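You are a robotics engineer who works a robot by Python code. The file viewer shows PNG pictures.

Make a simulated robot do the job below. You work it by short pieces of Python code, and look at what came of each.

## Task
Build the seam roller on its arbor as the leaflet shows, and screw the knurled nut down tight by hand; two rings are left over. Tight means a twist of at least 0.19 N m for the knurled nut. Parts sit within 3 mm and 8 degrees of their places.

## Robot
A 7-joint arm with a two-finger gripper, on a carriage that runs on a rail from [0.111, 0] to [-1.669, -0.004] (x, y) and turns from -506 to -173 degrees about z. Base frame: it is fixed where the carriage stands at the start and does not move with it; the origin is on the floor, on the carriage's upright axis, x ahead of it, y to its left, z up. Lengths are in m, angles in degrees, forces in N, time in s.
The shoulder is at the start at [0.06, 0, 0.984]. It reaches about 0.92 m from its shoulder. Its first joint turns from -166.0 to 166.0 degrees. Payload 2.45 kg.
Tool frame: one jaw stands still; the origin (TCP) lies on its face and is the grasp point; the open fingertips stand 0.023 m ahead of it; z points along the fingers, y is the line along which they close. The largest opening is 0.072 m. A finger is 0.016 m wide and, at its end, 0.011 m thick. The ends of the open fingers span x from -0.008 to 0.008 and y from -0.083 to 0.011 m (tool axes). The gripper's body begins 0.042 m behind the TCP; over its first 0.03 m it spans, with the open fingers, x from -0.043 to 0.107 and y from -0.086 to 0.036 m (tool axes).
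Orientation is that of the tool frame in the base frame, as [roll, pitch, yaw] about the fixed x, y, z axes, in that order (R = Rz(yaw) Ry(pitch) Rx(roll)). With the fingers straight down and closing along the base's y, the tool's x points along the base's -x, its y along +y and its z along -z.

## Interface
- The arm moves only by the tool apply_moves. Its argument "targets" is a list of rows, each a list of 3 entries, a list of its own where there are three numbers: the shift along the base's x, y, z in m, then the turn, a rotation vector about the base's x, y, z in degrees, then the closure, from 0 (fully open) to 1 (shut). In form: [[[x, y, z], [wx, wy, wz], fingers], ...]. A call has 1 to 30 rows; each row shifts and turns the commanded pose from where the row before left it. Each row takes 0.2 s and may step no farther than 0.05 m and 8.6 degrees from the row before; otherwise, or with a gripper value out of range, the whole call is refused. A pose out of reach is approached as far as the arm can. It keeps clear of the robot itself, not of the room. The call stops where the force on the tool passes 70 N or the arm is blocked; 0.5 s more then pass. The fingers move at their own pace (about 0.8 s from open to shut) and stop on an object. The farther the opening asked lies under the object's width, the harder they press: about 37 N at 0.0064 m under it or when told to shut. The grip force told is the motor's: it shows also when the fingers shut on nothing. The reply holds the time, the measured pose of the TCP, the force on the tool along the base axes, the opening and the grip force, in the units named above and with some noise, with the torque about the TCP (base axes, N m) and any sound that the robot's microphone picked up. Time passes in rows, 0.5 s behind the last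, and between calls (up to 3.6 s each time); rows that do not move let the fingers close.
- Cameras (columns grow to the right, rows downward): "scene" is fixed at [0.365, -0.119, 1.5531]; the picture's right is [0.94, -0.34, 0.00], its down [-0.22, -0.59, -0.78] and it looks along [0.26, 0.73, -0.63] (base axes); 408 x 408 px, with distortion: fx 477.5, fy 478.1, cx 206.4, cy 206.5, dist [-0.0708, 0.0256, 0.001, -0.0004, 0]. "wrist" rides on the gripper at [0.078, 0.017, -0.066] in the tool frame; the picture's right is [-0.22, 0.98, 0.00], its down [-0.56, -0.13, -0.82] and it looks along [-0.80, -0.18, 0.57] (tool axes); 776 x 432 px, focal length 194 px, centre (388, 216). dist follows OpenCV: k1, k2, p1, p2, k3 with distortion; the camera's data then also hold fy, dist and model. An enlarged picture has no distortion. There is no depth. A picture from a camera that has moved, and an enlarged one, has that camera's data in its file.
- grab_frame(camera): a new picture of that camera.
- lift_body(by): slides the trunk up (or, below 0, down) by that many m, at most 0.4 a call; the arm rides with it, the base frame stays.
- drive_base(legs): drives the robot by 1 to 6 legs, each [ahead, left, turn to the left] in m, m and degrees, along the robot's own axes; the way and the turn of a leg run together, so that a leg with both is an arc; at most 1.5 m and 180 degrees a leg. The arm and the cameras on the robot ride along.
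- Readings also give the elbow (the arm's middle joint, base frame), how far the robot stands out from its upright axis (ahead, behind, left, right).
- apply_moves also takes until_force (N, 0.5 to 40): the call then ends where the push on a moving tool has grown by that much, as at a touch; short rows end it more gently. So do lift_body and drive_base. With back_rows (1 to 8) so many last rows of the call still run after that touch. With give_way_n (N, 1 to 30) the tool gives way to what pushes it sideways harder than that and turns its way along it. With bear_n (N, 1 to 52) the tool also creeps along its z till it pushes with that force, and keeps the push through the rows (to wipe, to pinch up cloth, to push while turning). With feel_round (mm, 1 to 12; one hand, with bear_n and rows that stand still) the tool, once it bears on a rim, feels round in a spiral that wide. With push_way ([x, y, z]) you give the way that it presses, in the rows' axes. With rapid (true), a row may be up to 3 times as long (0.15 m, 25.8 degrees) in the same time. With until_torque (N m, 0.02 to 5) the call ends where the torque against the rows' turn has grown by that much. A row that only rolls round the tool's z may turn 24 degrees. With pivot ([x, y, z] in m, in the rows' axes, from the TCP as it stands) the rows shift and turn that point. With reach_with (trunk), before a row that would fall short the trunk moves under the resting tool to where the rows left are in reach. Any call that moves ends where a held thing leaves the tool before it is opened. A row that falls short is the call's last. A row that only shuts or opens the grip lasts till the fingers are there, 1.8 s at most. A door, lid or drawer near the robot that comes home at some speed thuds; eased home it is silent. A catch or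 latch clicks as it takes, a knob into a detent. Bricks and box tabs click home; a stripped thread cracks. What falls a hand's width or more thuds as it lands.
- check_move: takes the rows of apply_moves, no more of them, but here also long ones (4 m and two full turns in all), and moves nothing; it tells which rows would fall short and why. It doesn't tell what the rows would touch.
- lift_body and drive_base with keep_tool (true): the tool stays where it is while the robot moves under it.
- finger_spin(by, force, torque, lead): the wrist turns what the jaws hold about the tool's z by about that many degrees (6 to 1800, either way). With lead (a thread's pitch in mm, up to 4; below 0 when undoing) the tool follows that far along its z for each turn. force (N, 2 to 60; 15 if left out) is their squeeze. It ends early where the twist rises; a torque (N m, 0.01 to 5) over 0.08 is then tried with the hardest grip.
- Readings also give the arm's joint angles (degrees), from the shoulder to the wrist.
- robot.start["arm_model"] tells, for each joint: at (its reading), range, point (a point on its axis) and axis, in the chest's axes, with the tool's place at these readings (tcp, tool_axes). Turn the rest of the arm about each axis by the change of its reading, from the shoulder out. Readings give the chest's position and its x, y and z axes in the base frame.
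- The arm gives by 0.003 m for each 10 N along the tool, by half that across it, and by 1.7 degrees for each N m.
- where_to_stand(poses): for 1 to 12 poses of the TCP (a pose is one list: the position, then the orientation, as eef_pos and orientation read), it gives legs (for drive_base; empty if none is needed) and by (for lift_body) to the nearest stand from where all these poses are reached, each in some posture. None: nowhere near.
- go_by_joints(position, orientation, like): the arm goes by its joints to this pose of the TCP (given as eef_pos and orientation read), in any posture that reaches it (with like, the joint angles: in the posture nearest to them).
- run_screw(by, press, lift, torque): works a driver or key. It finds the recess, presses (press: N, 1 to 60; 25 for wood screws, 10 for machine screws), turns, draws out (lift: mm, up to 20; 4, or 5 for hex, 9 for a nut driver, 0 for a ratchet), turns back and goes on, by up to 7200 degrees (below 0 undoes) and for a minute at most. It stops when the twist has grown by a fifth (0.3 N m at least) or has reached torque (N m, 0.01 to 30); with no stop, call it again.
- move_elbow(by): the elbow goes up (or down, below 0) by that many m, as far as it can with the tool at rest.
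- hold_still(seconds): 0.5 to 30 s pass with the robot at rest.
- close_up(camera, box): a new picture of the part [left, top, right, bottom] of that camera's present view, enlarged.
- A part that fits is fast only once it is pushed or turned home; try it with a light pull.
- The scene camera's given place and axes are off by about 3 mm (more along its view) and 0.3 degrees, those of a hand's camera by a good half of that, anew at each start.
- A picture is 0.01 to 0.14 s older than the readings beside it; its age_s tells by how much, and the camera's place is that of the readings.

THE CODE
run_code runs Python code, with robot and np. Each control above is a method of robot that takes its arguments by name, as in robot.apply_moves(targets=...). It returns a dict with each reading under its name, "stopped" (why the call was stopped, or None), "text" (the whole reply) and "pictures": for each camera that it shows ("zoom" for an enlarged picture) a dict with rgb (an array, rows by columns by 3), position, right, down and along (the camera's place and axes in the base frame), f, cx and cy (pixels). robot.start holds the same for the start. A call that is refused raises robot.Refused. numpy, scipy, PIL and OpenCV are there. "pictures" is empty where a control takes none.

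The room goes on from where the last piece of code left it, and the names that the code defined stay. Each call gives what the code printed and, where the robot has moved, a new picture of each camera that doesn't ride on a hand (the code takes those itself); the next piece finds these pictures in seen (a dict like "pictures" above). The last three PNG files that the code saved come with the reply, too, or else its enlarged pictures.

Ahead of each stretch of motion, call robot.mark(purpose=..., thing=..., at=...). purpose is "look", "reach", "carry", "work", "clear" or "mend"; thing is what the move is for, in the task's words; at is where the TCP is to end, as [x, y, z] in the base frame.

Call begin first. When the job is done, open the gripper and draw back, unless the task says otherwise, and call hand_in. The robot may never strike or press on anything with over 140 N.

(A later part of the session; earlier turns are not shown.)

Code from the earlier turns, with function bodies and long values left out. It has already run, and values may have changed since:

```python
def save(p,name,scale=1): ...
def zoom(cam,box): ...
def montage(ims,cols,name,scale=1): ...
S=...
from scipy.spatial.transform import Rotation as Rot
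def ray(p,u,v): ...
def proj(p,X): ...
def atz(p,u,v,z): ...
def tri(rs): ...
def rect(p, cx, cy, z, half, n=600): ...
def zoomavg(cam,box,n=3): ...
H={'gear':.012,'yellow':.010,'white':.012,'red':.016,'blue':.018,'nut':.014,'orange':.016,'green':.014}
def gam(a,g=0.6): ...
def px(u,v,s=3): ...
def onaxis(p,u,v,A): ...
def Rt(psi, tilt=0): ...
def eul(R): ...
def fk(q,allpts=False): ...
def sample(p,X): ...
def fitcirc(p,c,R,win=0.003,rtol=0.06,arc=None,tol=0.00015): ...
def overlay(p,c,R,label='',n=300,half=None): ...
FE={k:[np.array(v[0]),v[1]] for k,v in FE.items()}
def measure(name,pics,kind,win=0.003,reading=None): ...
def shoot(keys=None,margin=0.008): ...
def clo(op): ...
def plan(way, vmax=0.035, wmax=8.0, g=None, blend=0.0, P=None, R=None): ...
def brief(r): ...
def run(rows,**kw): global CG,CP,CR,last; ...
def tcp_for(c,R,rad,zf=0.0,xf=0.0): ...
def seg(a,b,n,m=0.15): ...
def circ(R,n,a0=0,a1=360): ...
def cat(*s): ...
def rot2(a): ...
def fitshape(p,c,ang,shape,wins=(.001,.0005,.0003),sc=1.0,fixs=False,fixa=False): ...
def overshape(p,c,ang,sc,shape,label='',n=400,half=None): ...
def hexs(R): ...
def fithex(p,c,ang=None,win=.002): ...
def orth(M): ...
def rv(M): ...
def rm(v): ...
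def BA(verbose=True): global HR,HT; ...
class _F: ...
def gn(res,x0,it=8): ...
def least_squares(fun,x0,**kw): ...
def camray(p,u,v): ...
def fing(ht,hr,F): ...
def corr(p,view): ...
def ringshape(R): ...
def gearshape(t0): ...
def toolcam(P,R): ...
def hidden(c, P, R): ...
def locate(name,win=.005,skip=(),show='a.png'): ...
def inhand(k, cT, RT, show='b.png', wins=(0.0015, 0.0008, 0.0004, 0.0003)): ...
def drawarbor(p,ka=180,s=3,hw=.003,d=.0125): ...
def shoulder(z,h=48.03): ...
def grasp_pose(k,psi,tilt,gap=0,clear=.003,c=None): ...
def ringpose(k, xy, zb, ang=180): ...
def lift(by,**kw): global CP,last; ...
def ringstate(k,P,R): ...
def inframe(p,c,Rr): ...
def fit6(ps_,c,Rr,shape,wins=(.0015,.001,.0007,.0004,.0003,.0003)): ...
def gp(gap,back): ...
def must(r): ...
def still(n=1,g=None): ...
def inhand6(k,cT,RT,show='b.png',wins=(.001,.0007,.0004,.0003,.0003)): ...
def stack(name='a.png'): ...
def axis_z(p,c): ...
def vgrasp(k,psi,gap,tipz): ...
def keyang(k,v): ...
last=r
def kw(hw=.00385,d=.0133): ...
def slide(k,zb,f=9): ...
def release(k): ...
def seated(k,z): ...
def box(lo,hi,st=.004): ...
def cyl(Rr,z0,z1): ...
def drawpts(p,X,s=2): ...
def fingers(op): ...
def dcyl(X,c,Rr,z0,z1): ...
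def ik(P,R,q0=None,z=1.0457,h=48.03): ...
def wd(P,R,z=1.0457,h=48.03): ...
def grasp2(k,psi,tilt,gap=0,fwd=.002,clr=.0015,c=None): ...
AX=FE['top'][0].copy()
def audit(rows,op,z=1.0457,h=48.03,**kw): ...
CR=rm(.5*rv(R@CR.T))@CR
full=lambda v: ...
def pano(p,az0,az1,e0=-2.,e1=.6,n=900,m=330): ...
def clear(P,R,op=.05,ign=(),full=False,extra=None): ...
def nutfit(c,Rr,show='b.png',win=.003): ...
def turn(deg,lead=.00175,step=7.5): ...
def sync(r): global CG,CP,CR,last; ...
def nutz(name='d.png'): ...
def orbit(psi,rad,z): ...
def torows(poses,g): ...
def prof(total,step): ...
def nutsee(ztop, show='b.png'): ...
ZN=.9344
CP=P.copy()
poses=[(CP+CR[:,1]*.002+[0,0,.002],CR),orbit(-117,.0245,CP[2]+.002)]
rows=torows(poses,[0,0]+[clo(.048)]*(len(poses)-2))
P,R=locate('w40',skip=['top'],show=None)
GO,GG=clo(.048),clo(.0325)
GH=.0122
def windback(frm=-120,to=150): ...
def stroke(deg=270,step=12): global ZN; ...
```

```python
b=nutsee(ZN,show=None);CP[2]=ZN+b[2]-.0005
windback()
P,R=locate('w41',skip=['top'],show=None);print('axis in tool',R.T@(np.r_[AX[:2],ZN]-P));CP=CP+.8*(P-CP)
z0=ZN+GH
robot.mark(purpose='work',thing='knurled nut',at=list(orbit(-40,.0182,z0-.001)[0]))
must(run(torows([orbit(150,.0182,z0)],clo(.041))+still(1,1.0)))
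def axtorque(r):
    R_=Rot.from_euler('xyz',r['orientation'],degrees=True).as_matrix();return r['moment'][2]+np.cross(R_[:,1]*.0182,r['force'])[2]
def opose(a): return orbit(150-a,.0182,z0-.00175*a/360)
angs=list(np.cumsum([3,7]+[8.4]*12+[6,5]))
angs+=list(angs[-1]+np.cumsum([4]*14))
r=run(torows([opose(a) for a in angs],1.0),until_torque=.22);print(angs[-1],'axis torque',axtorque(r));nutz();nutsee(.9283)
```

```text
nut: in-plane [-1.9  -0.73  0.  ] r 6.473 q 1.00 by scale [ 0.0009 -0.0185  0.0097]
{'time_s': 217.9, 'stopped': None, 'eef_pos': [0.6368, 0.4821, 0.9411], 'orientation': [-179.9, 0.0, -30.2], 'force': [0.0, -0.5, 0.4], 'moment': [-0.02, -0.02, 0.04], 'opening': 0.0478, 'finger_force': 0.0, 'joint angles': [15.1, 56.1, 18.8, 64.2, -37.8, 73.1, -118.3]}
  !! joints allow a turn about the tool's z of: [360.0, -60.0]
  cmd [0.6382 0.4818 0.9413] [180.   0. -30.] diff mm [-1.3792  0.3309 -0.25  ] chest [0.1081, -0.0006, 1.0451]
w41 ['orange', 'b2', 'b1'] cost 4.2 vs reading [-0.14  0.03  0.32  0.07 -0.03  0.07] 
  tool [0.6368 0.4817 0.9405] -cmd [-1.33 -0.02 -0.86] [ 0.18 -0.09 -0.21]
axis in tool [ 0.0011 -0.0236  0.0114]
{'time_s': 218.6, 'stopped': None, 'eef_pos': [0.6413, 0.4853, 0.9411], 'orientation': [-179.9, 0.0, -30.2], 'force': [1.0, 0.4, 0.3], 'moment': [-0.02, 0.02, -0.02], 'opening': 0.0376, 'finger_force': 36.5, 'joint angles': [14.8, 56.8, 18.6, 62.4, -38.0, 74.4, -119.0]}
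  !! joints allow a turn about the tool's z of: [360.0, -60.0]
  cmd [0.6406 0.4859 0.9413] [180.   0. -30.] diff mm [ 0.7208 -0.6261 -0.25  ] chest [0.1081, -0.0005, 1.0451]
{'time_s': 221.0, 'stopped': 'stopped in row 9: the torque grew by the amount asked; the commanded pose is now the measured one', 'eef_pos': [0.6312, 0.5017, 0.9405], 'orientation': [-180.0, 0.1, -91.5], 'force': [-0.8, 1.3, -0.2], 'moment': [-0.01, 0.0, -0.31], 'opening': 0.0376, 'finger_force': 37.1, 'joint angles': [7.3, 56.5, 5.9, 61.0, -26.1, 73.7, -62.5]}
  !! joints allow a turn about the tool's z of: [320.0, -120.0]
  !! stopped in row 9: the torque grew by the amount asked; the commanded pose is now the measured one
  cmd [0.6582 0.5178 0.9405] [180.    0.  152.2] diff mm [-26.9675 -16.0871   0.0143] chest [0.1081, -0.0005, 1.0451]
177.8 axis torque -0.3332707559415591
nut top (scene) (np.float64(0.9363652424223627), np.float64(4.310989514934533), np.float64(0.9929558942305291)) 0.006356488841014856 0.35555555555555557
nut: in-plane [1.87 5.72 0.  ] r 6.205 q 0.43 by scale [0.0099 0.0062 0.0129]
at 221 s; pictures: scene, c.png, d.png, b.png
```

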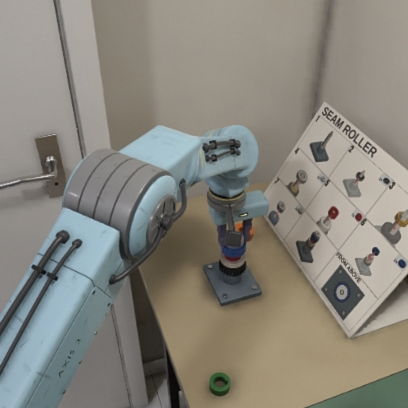

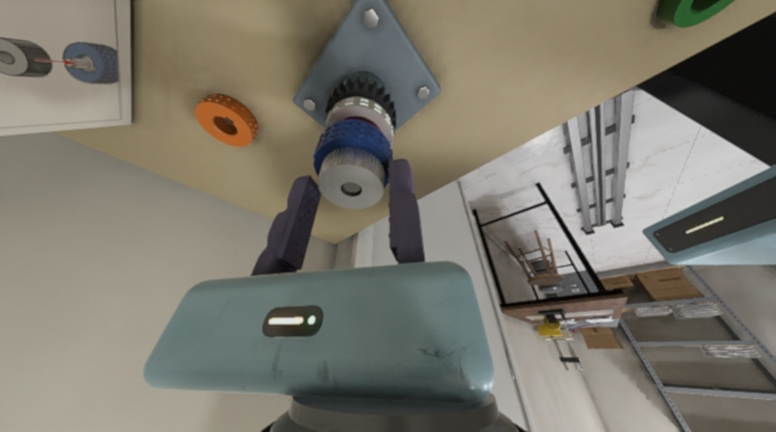

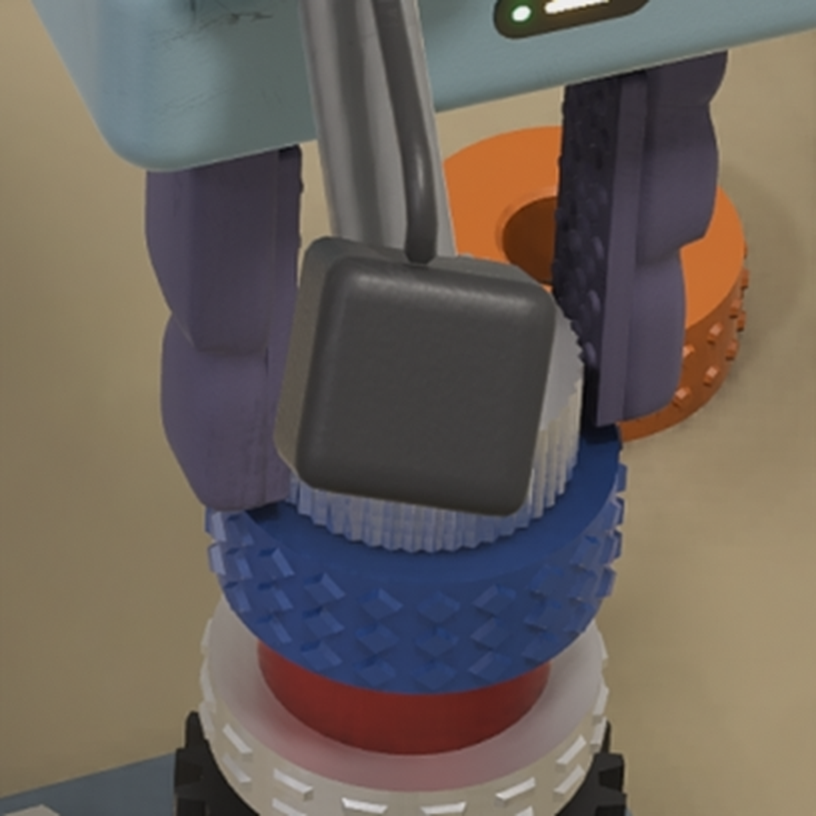

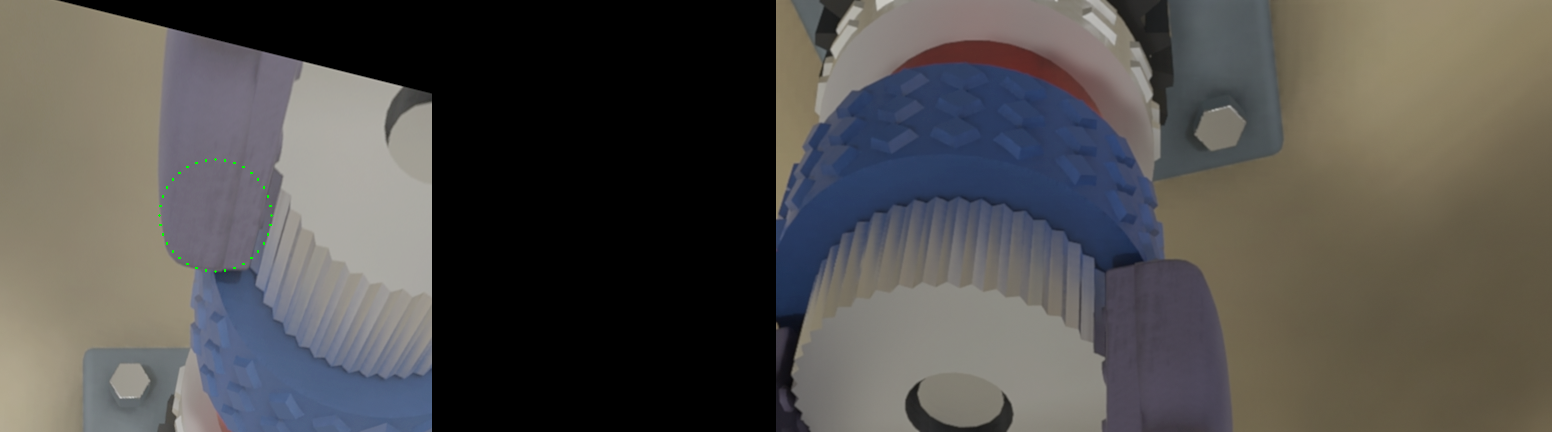

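```python
sync(last);CG=1.0
cT=np.array([0,-.0186,.0115])
def knurl():
    R_=Rot.from_euler('xyz',last['orientation'],degrees=True).as_matrix()
    a,b,p=nutfit(np.array([0,-.0186,.0115]),R_.T,show='b.png');return b
knurl()
for i in range(6):
    r=run(turn(1.0)+still(1));t=axtorque(r);print('AXIS TORQUE',round(t,3),'yaw',r['orientation'][2])
    if t>.3 or r['stopped']: break
knurl()
```

```text
{'time_s': 221.0, 'stopped': 'stopped in row 9: the torque grew by the amount asked; the commanded pose is now the measured one', 'eef_pos': [0.6312, 0.5017, 0.9405], 'orientation': [-180.0, 0.1, -91.5], 'force': [-0.8, 1.3, -0.2], 'moment': [-0.01, 0.0, -0.31], 'opening': 0.0376, 'finger_force': 37.1, 'joint angles': [7.3, 56.5, 5.9, 61.0, -26.1, 73.7, -62.5]}
  !! joints allow a turn about the tool's z of: [320.0, -120.0]
  !! stopped in row 9: the torque grew by the amount asked; the commanded pose is now the measured one
  cmd [0.6312 0.5017 0.9405] [-180.     0.1  -91.5] diff mm [0. 0. 0.] chest [0.1081, -0.0005, 1.0451]
nut: in-plane [-0.55 -0.94  0.  ] r 6.194 q 1.00 by scale [ 0.0001 -0.0185  0.0124]
{'time_s': 221.4, 'stopped': None, 'eef_pos': [0.6313, 0.5018, 0.9405], 'orientation': [-180.0, 0.1, -91.6], 'force': [-1.3, -2.0, -0.6], 'moment': [-0.01, 0.01, -0.07], 'opening': 0.0376, 'finger_force': 37.5, 'joint angles': [7.3, 56.5, 5.9, 60.9, -26.2, 73.9, -62.5]}
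  !! joints allow a turn about the tool's z of: [310.0, -120.0]
  cmd [0.6312 0.502  0.9405] [-180.     0.1  -92.5] diff mm [ 0.089  -0.2244  0.0049] chest [0.108, -0.0008, 1.0451]
AXIS TORQUE -0.033 yaw -91.6
{'time_s': 221.9, 'stopped': None, 'eef_pos': [0.6313, 0.5019, 0.9405], 'orientation': [-180.0, -0.1, -92.0], 'force': [-1.5, -2.4, 1.6], 'moment': [-0.03, 0.05, 0.33], 'opening': 0.0376, 'finger_force': 36.4, 'joint angles': [7.2, 56.6, 5.8, 60.8, -26.1, 74.0, -62.1]}
  !! joints allow a turn about the tool's z of: [310.0, -120.0]
  cmd [0.6312 0.5023 0.9405] [-180.     0.1  -93.5] diff mm [ 0.0724 -0.4486  0.0097] chest [0.1079, -0.0008, 1.0451]
AXIS TORQUE 0.375 yaw -92.0
nut: in-plane [-0.58 -0.95  0.  ] r 6.182 q 1.00 by scale [-0.0001 -0.0185  0.0126]
at 222 s; pictures: scene, b.png
```

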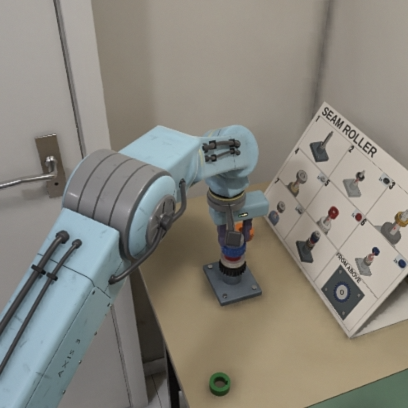

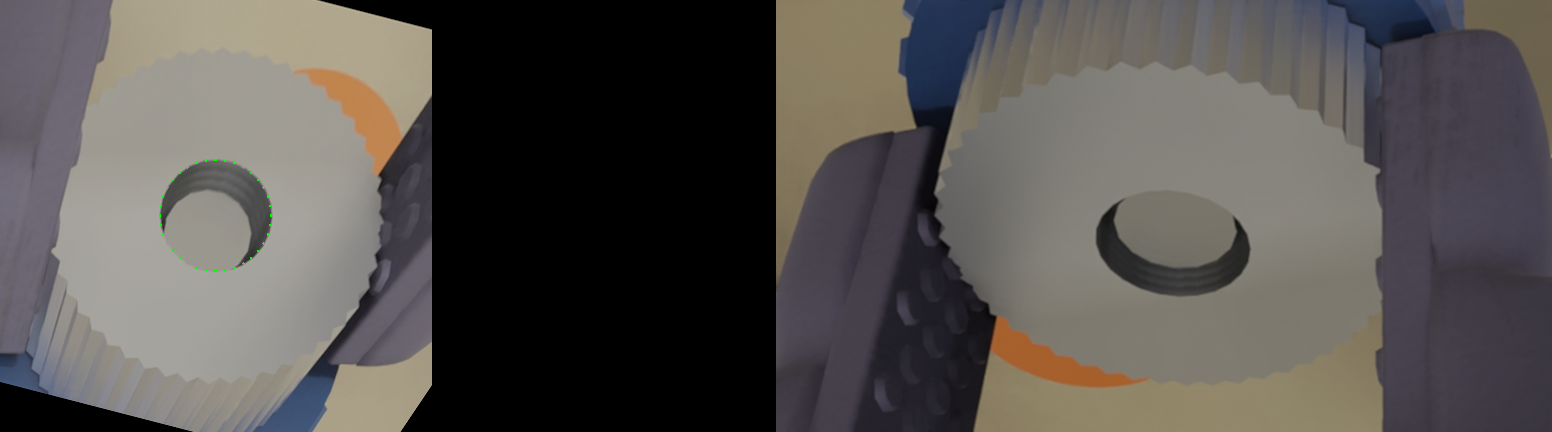

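```python
r=robot.hold_still(seconds=0.6);last=r;t=axtorque(r);print('held torque',t,r['orientation'],r['force'],r['moment'])
assert t>.26
end=CP+CR[:,1]*.005+[-.07,-.06,.11]
robot.mark(purpose='clear',thing='knurled nut',at=list(end))
g=clo(.052);P1_=CP+CR[:,1]*.005
up=plan([(P1_+[0,0,.045],CR),(end,CR)],vmax=.022,blend=.5,g=0.,P=P1_)
rows=still(1,g)+[[list(P1_-CP),[0,0,0],g]]+up
assert audit(rows,.052,full=True)
must(run(rows))
H['nut']=.0144
nutz();seated('blue',.9143)
for kk in('orange','green'):
    x,y=S[kk];c,Rr,q=fitcirc(corr(zoomavg('scene',[x-20,y-20,x+20,y+20]),'scene'),*FE[kk]);print(kk,'moved mm',(c-FE[kk][0])*1e3,q)
w=robot.grab_frame(camera='wrist')['pictures']['wrist'];u,v=proj(w,np.r_[AX[:2],.885]);save(zoomavg('wrist',[u-75,v-45,u+75,v+45]),'b.png',2)
```

```text
held torque 0.30830744727852044 [-180.0, -0.1, -92.0] [-1.6, -2.6, 1.8] [-0.03, 0.03, 0.26]
12 2a/670 2a/667 9a/668 21a/670 35a/671 46a/663 56a/650 68a/638 82a/625 97a/613 110a/604 115a/600
every row is in reach
{'time_s': 225.8, 'stopped': None, 'eef_pos': [0.5564, 0.4416, 1.051], 'orientation': [-180.0, 0.0, -92.5], 'force': [-0.3, -0.1, 0.0], 'moment': [-0.01, -0.02, 0.06], 'opening': 0.0717, 'finger_force': 0.1, 'joint angles': [7.7, 35.6, 6.4, 83.0, -24.4, 72.4, -60.0]}
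  !! joints allow a turn about the tool's z of: [340.0, -130.0]
  cmd [0.5562 0.4427 1.0505] [-180.     0.1  -93.5] diff mm [ 0.1631 -1.0539  0.5097] chest [0.1082, -0.0005, 1.0451]
nut top (scene) (np.float64(0.9288523733394236), np.float64(0.004843976834489704), np.float64(1.0050792631828007)) 0.00624076696162889 0.9944444444444445
blue top z (np.float64(0.9144156372562869), np.float64(0.07848013804850003), np.float64(0.9998185801745295)) 0.02393702285311523 0.5611111111111111 want 0.9143
orange moved mm [0.0131 0.0735 0.    ] 0.7222222222222222
green moved mm [0.0474 0.0072 0.    ] 0.9722222222222222
at 226 s; pictures: scene, d.png, a.png, b.png
```

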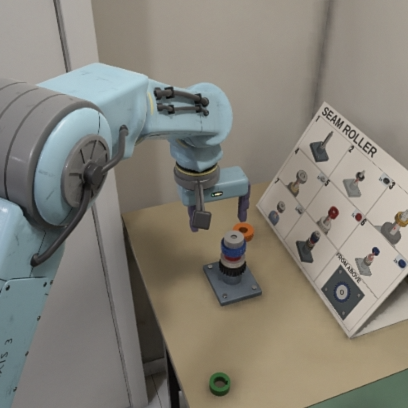

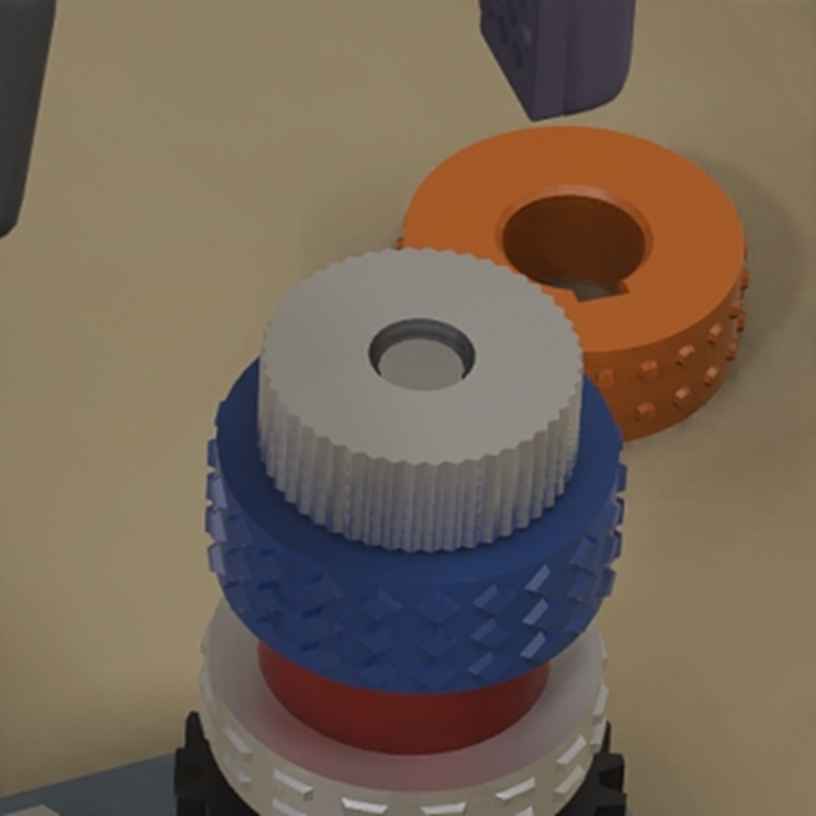

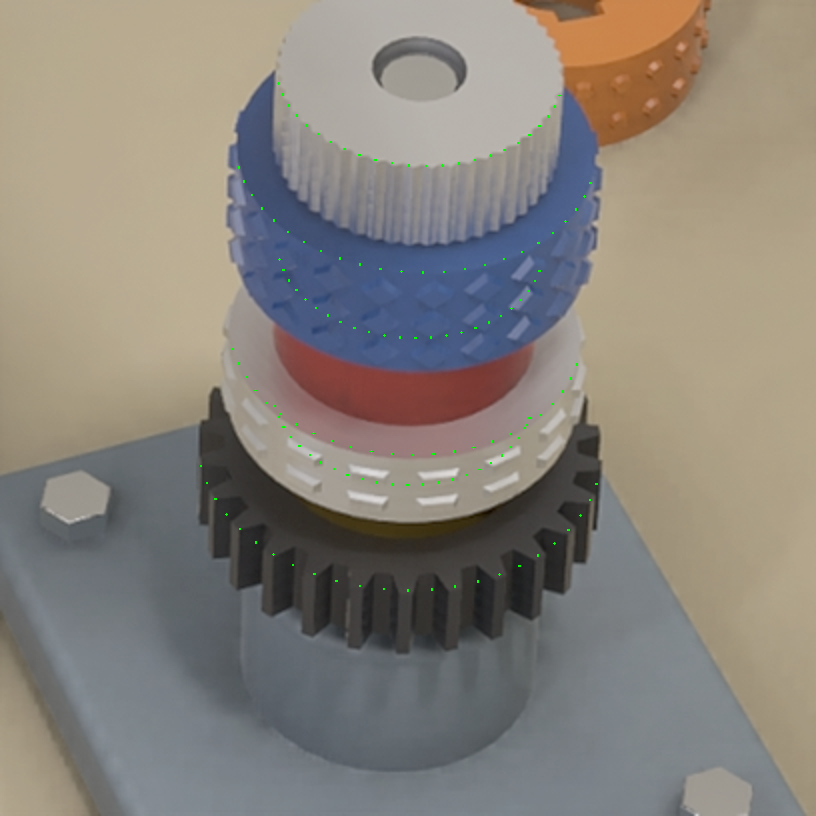

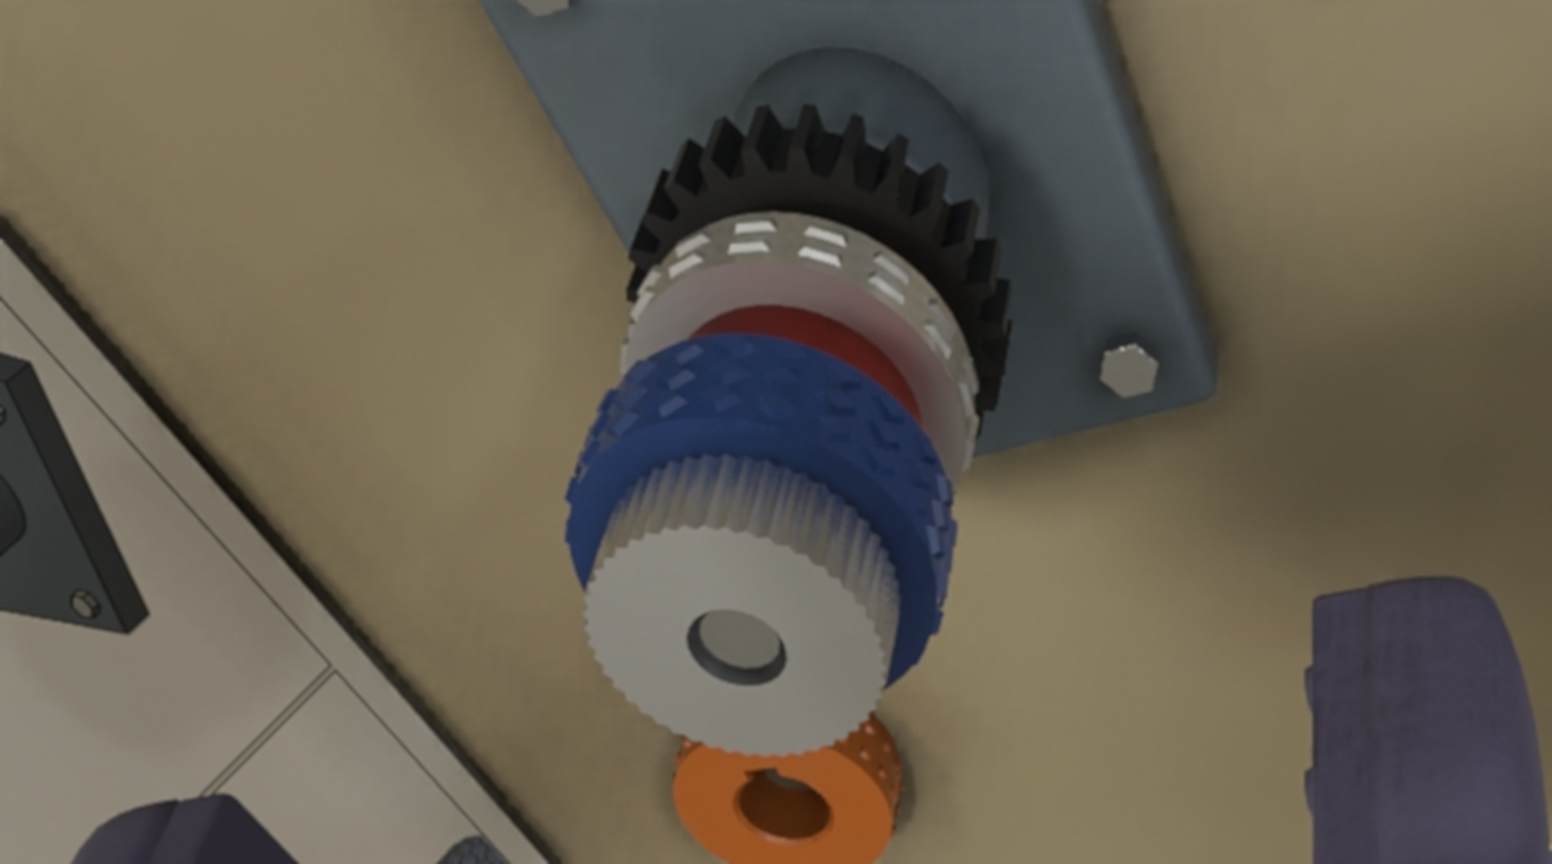

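Request:
hand_in()

```text
Handed in.
```

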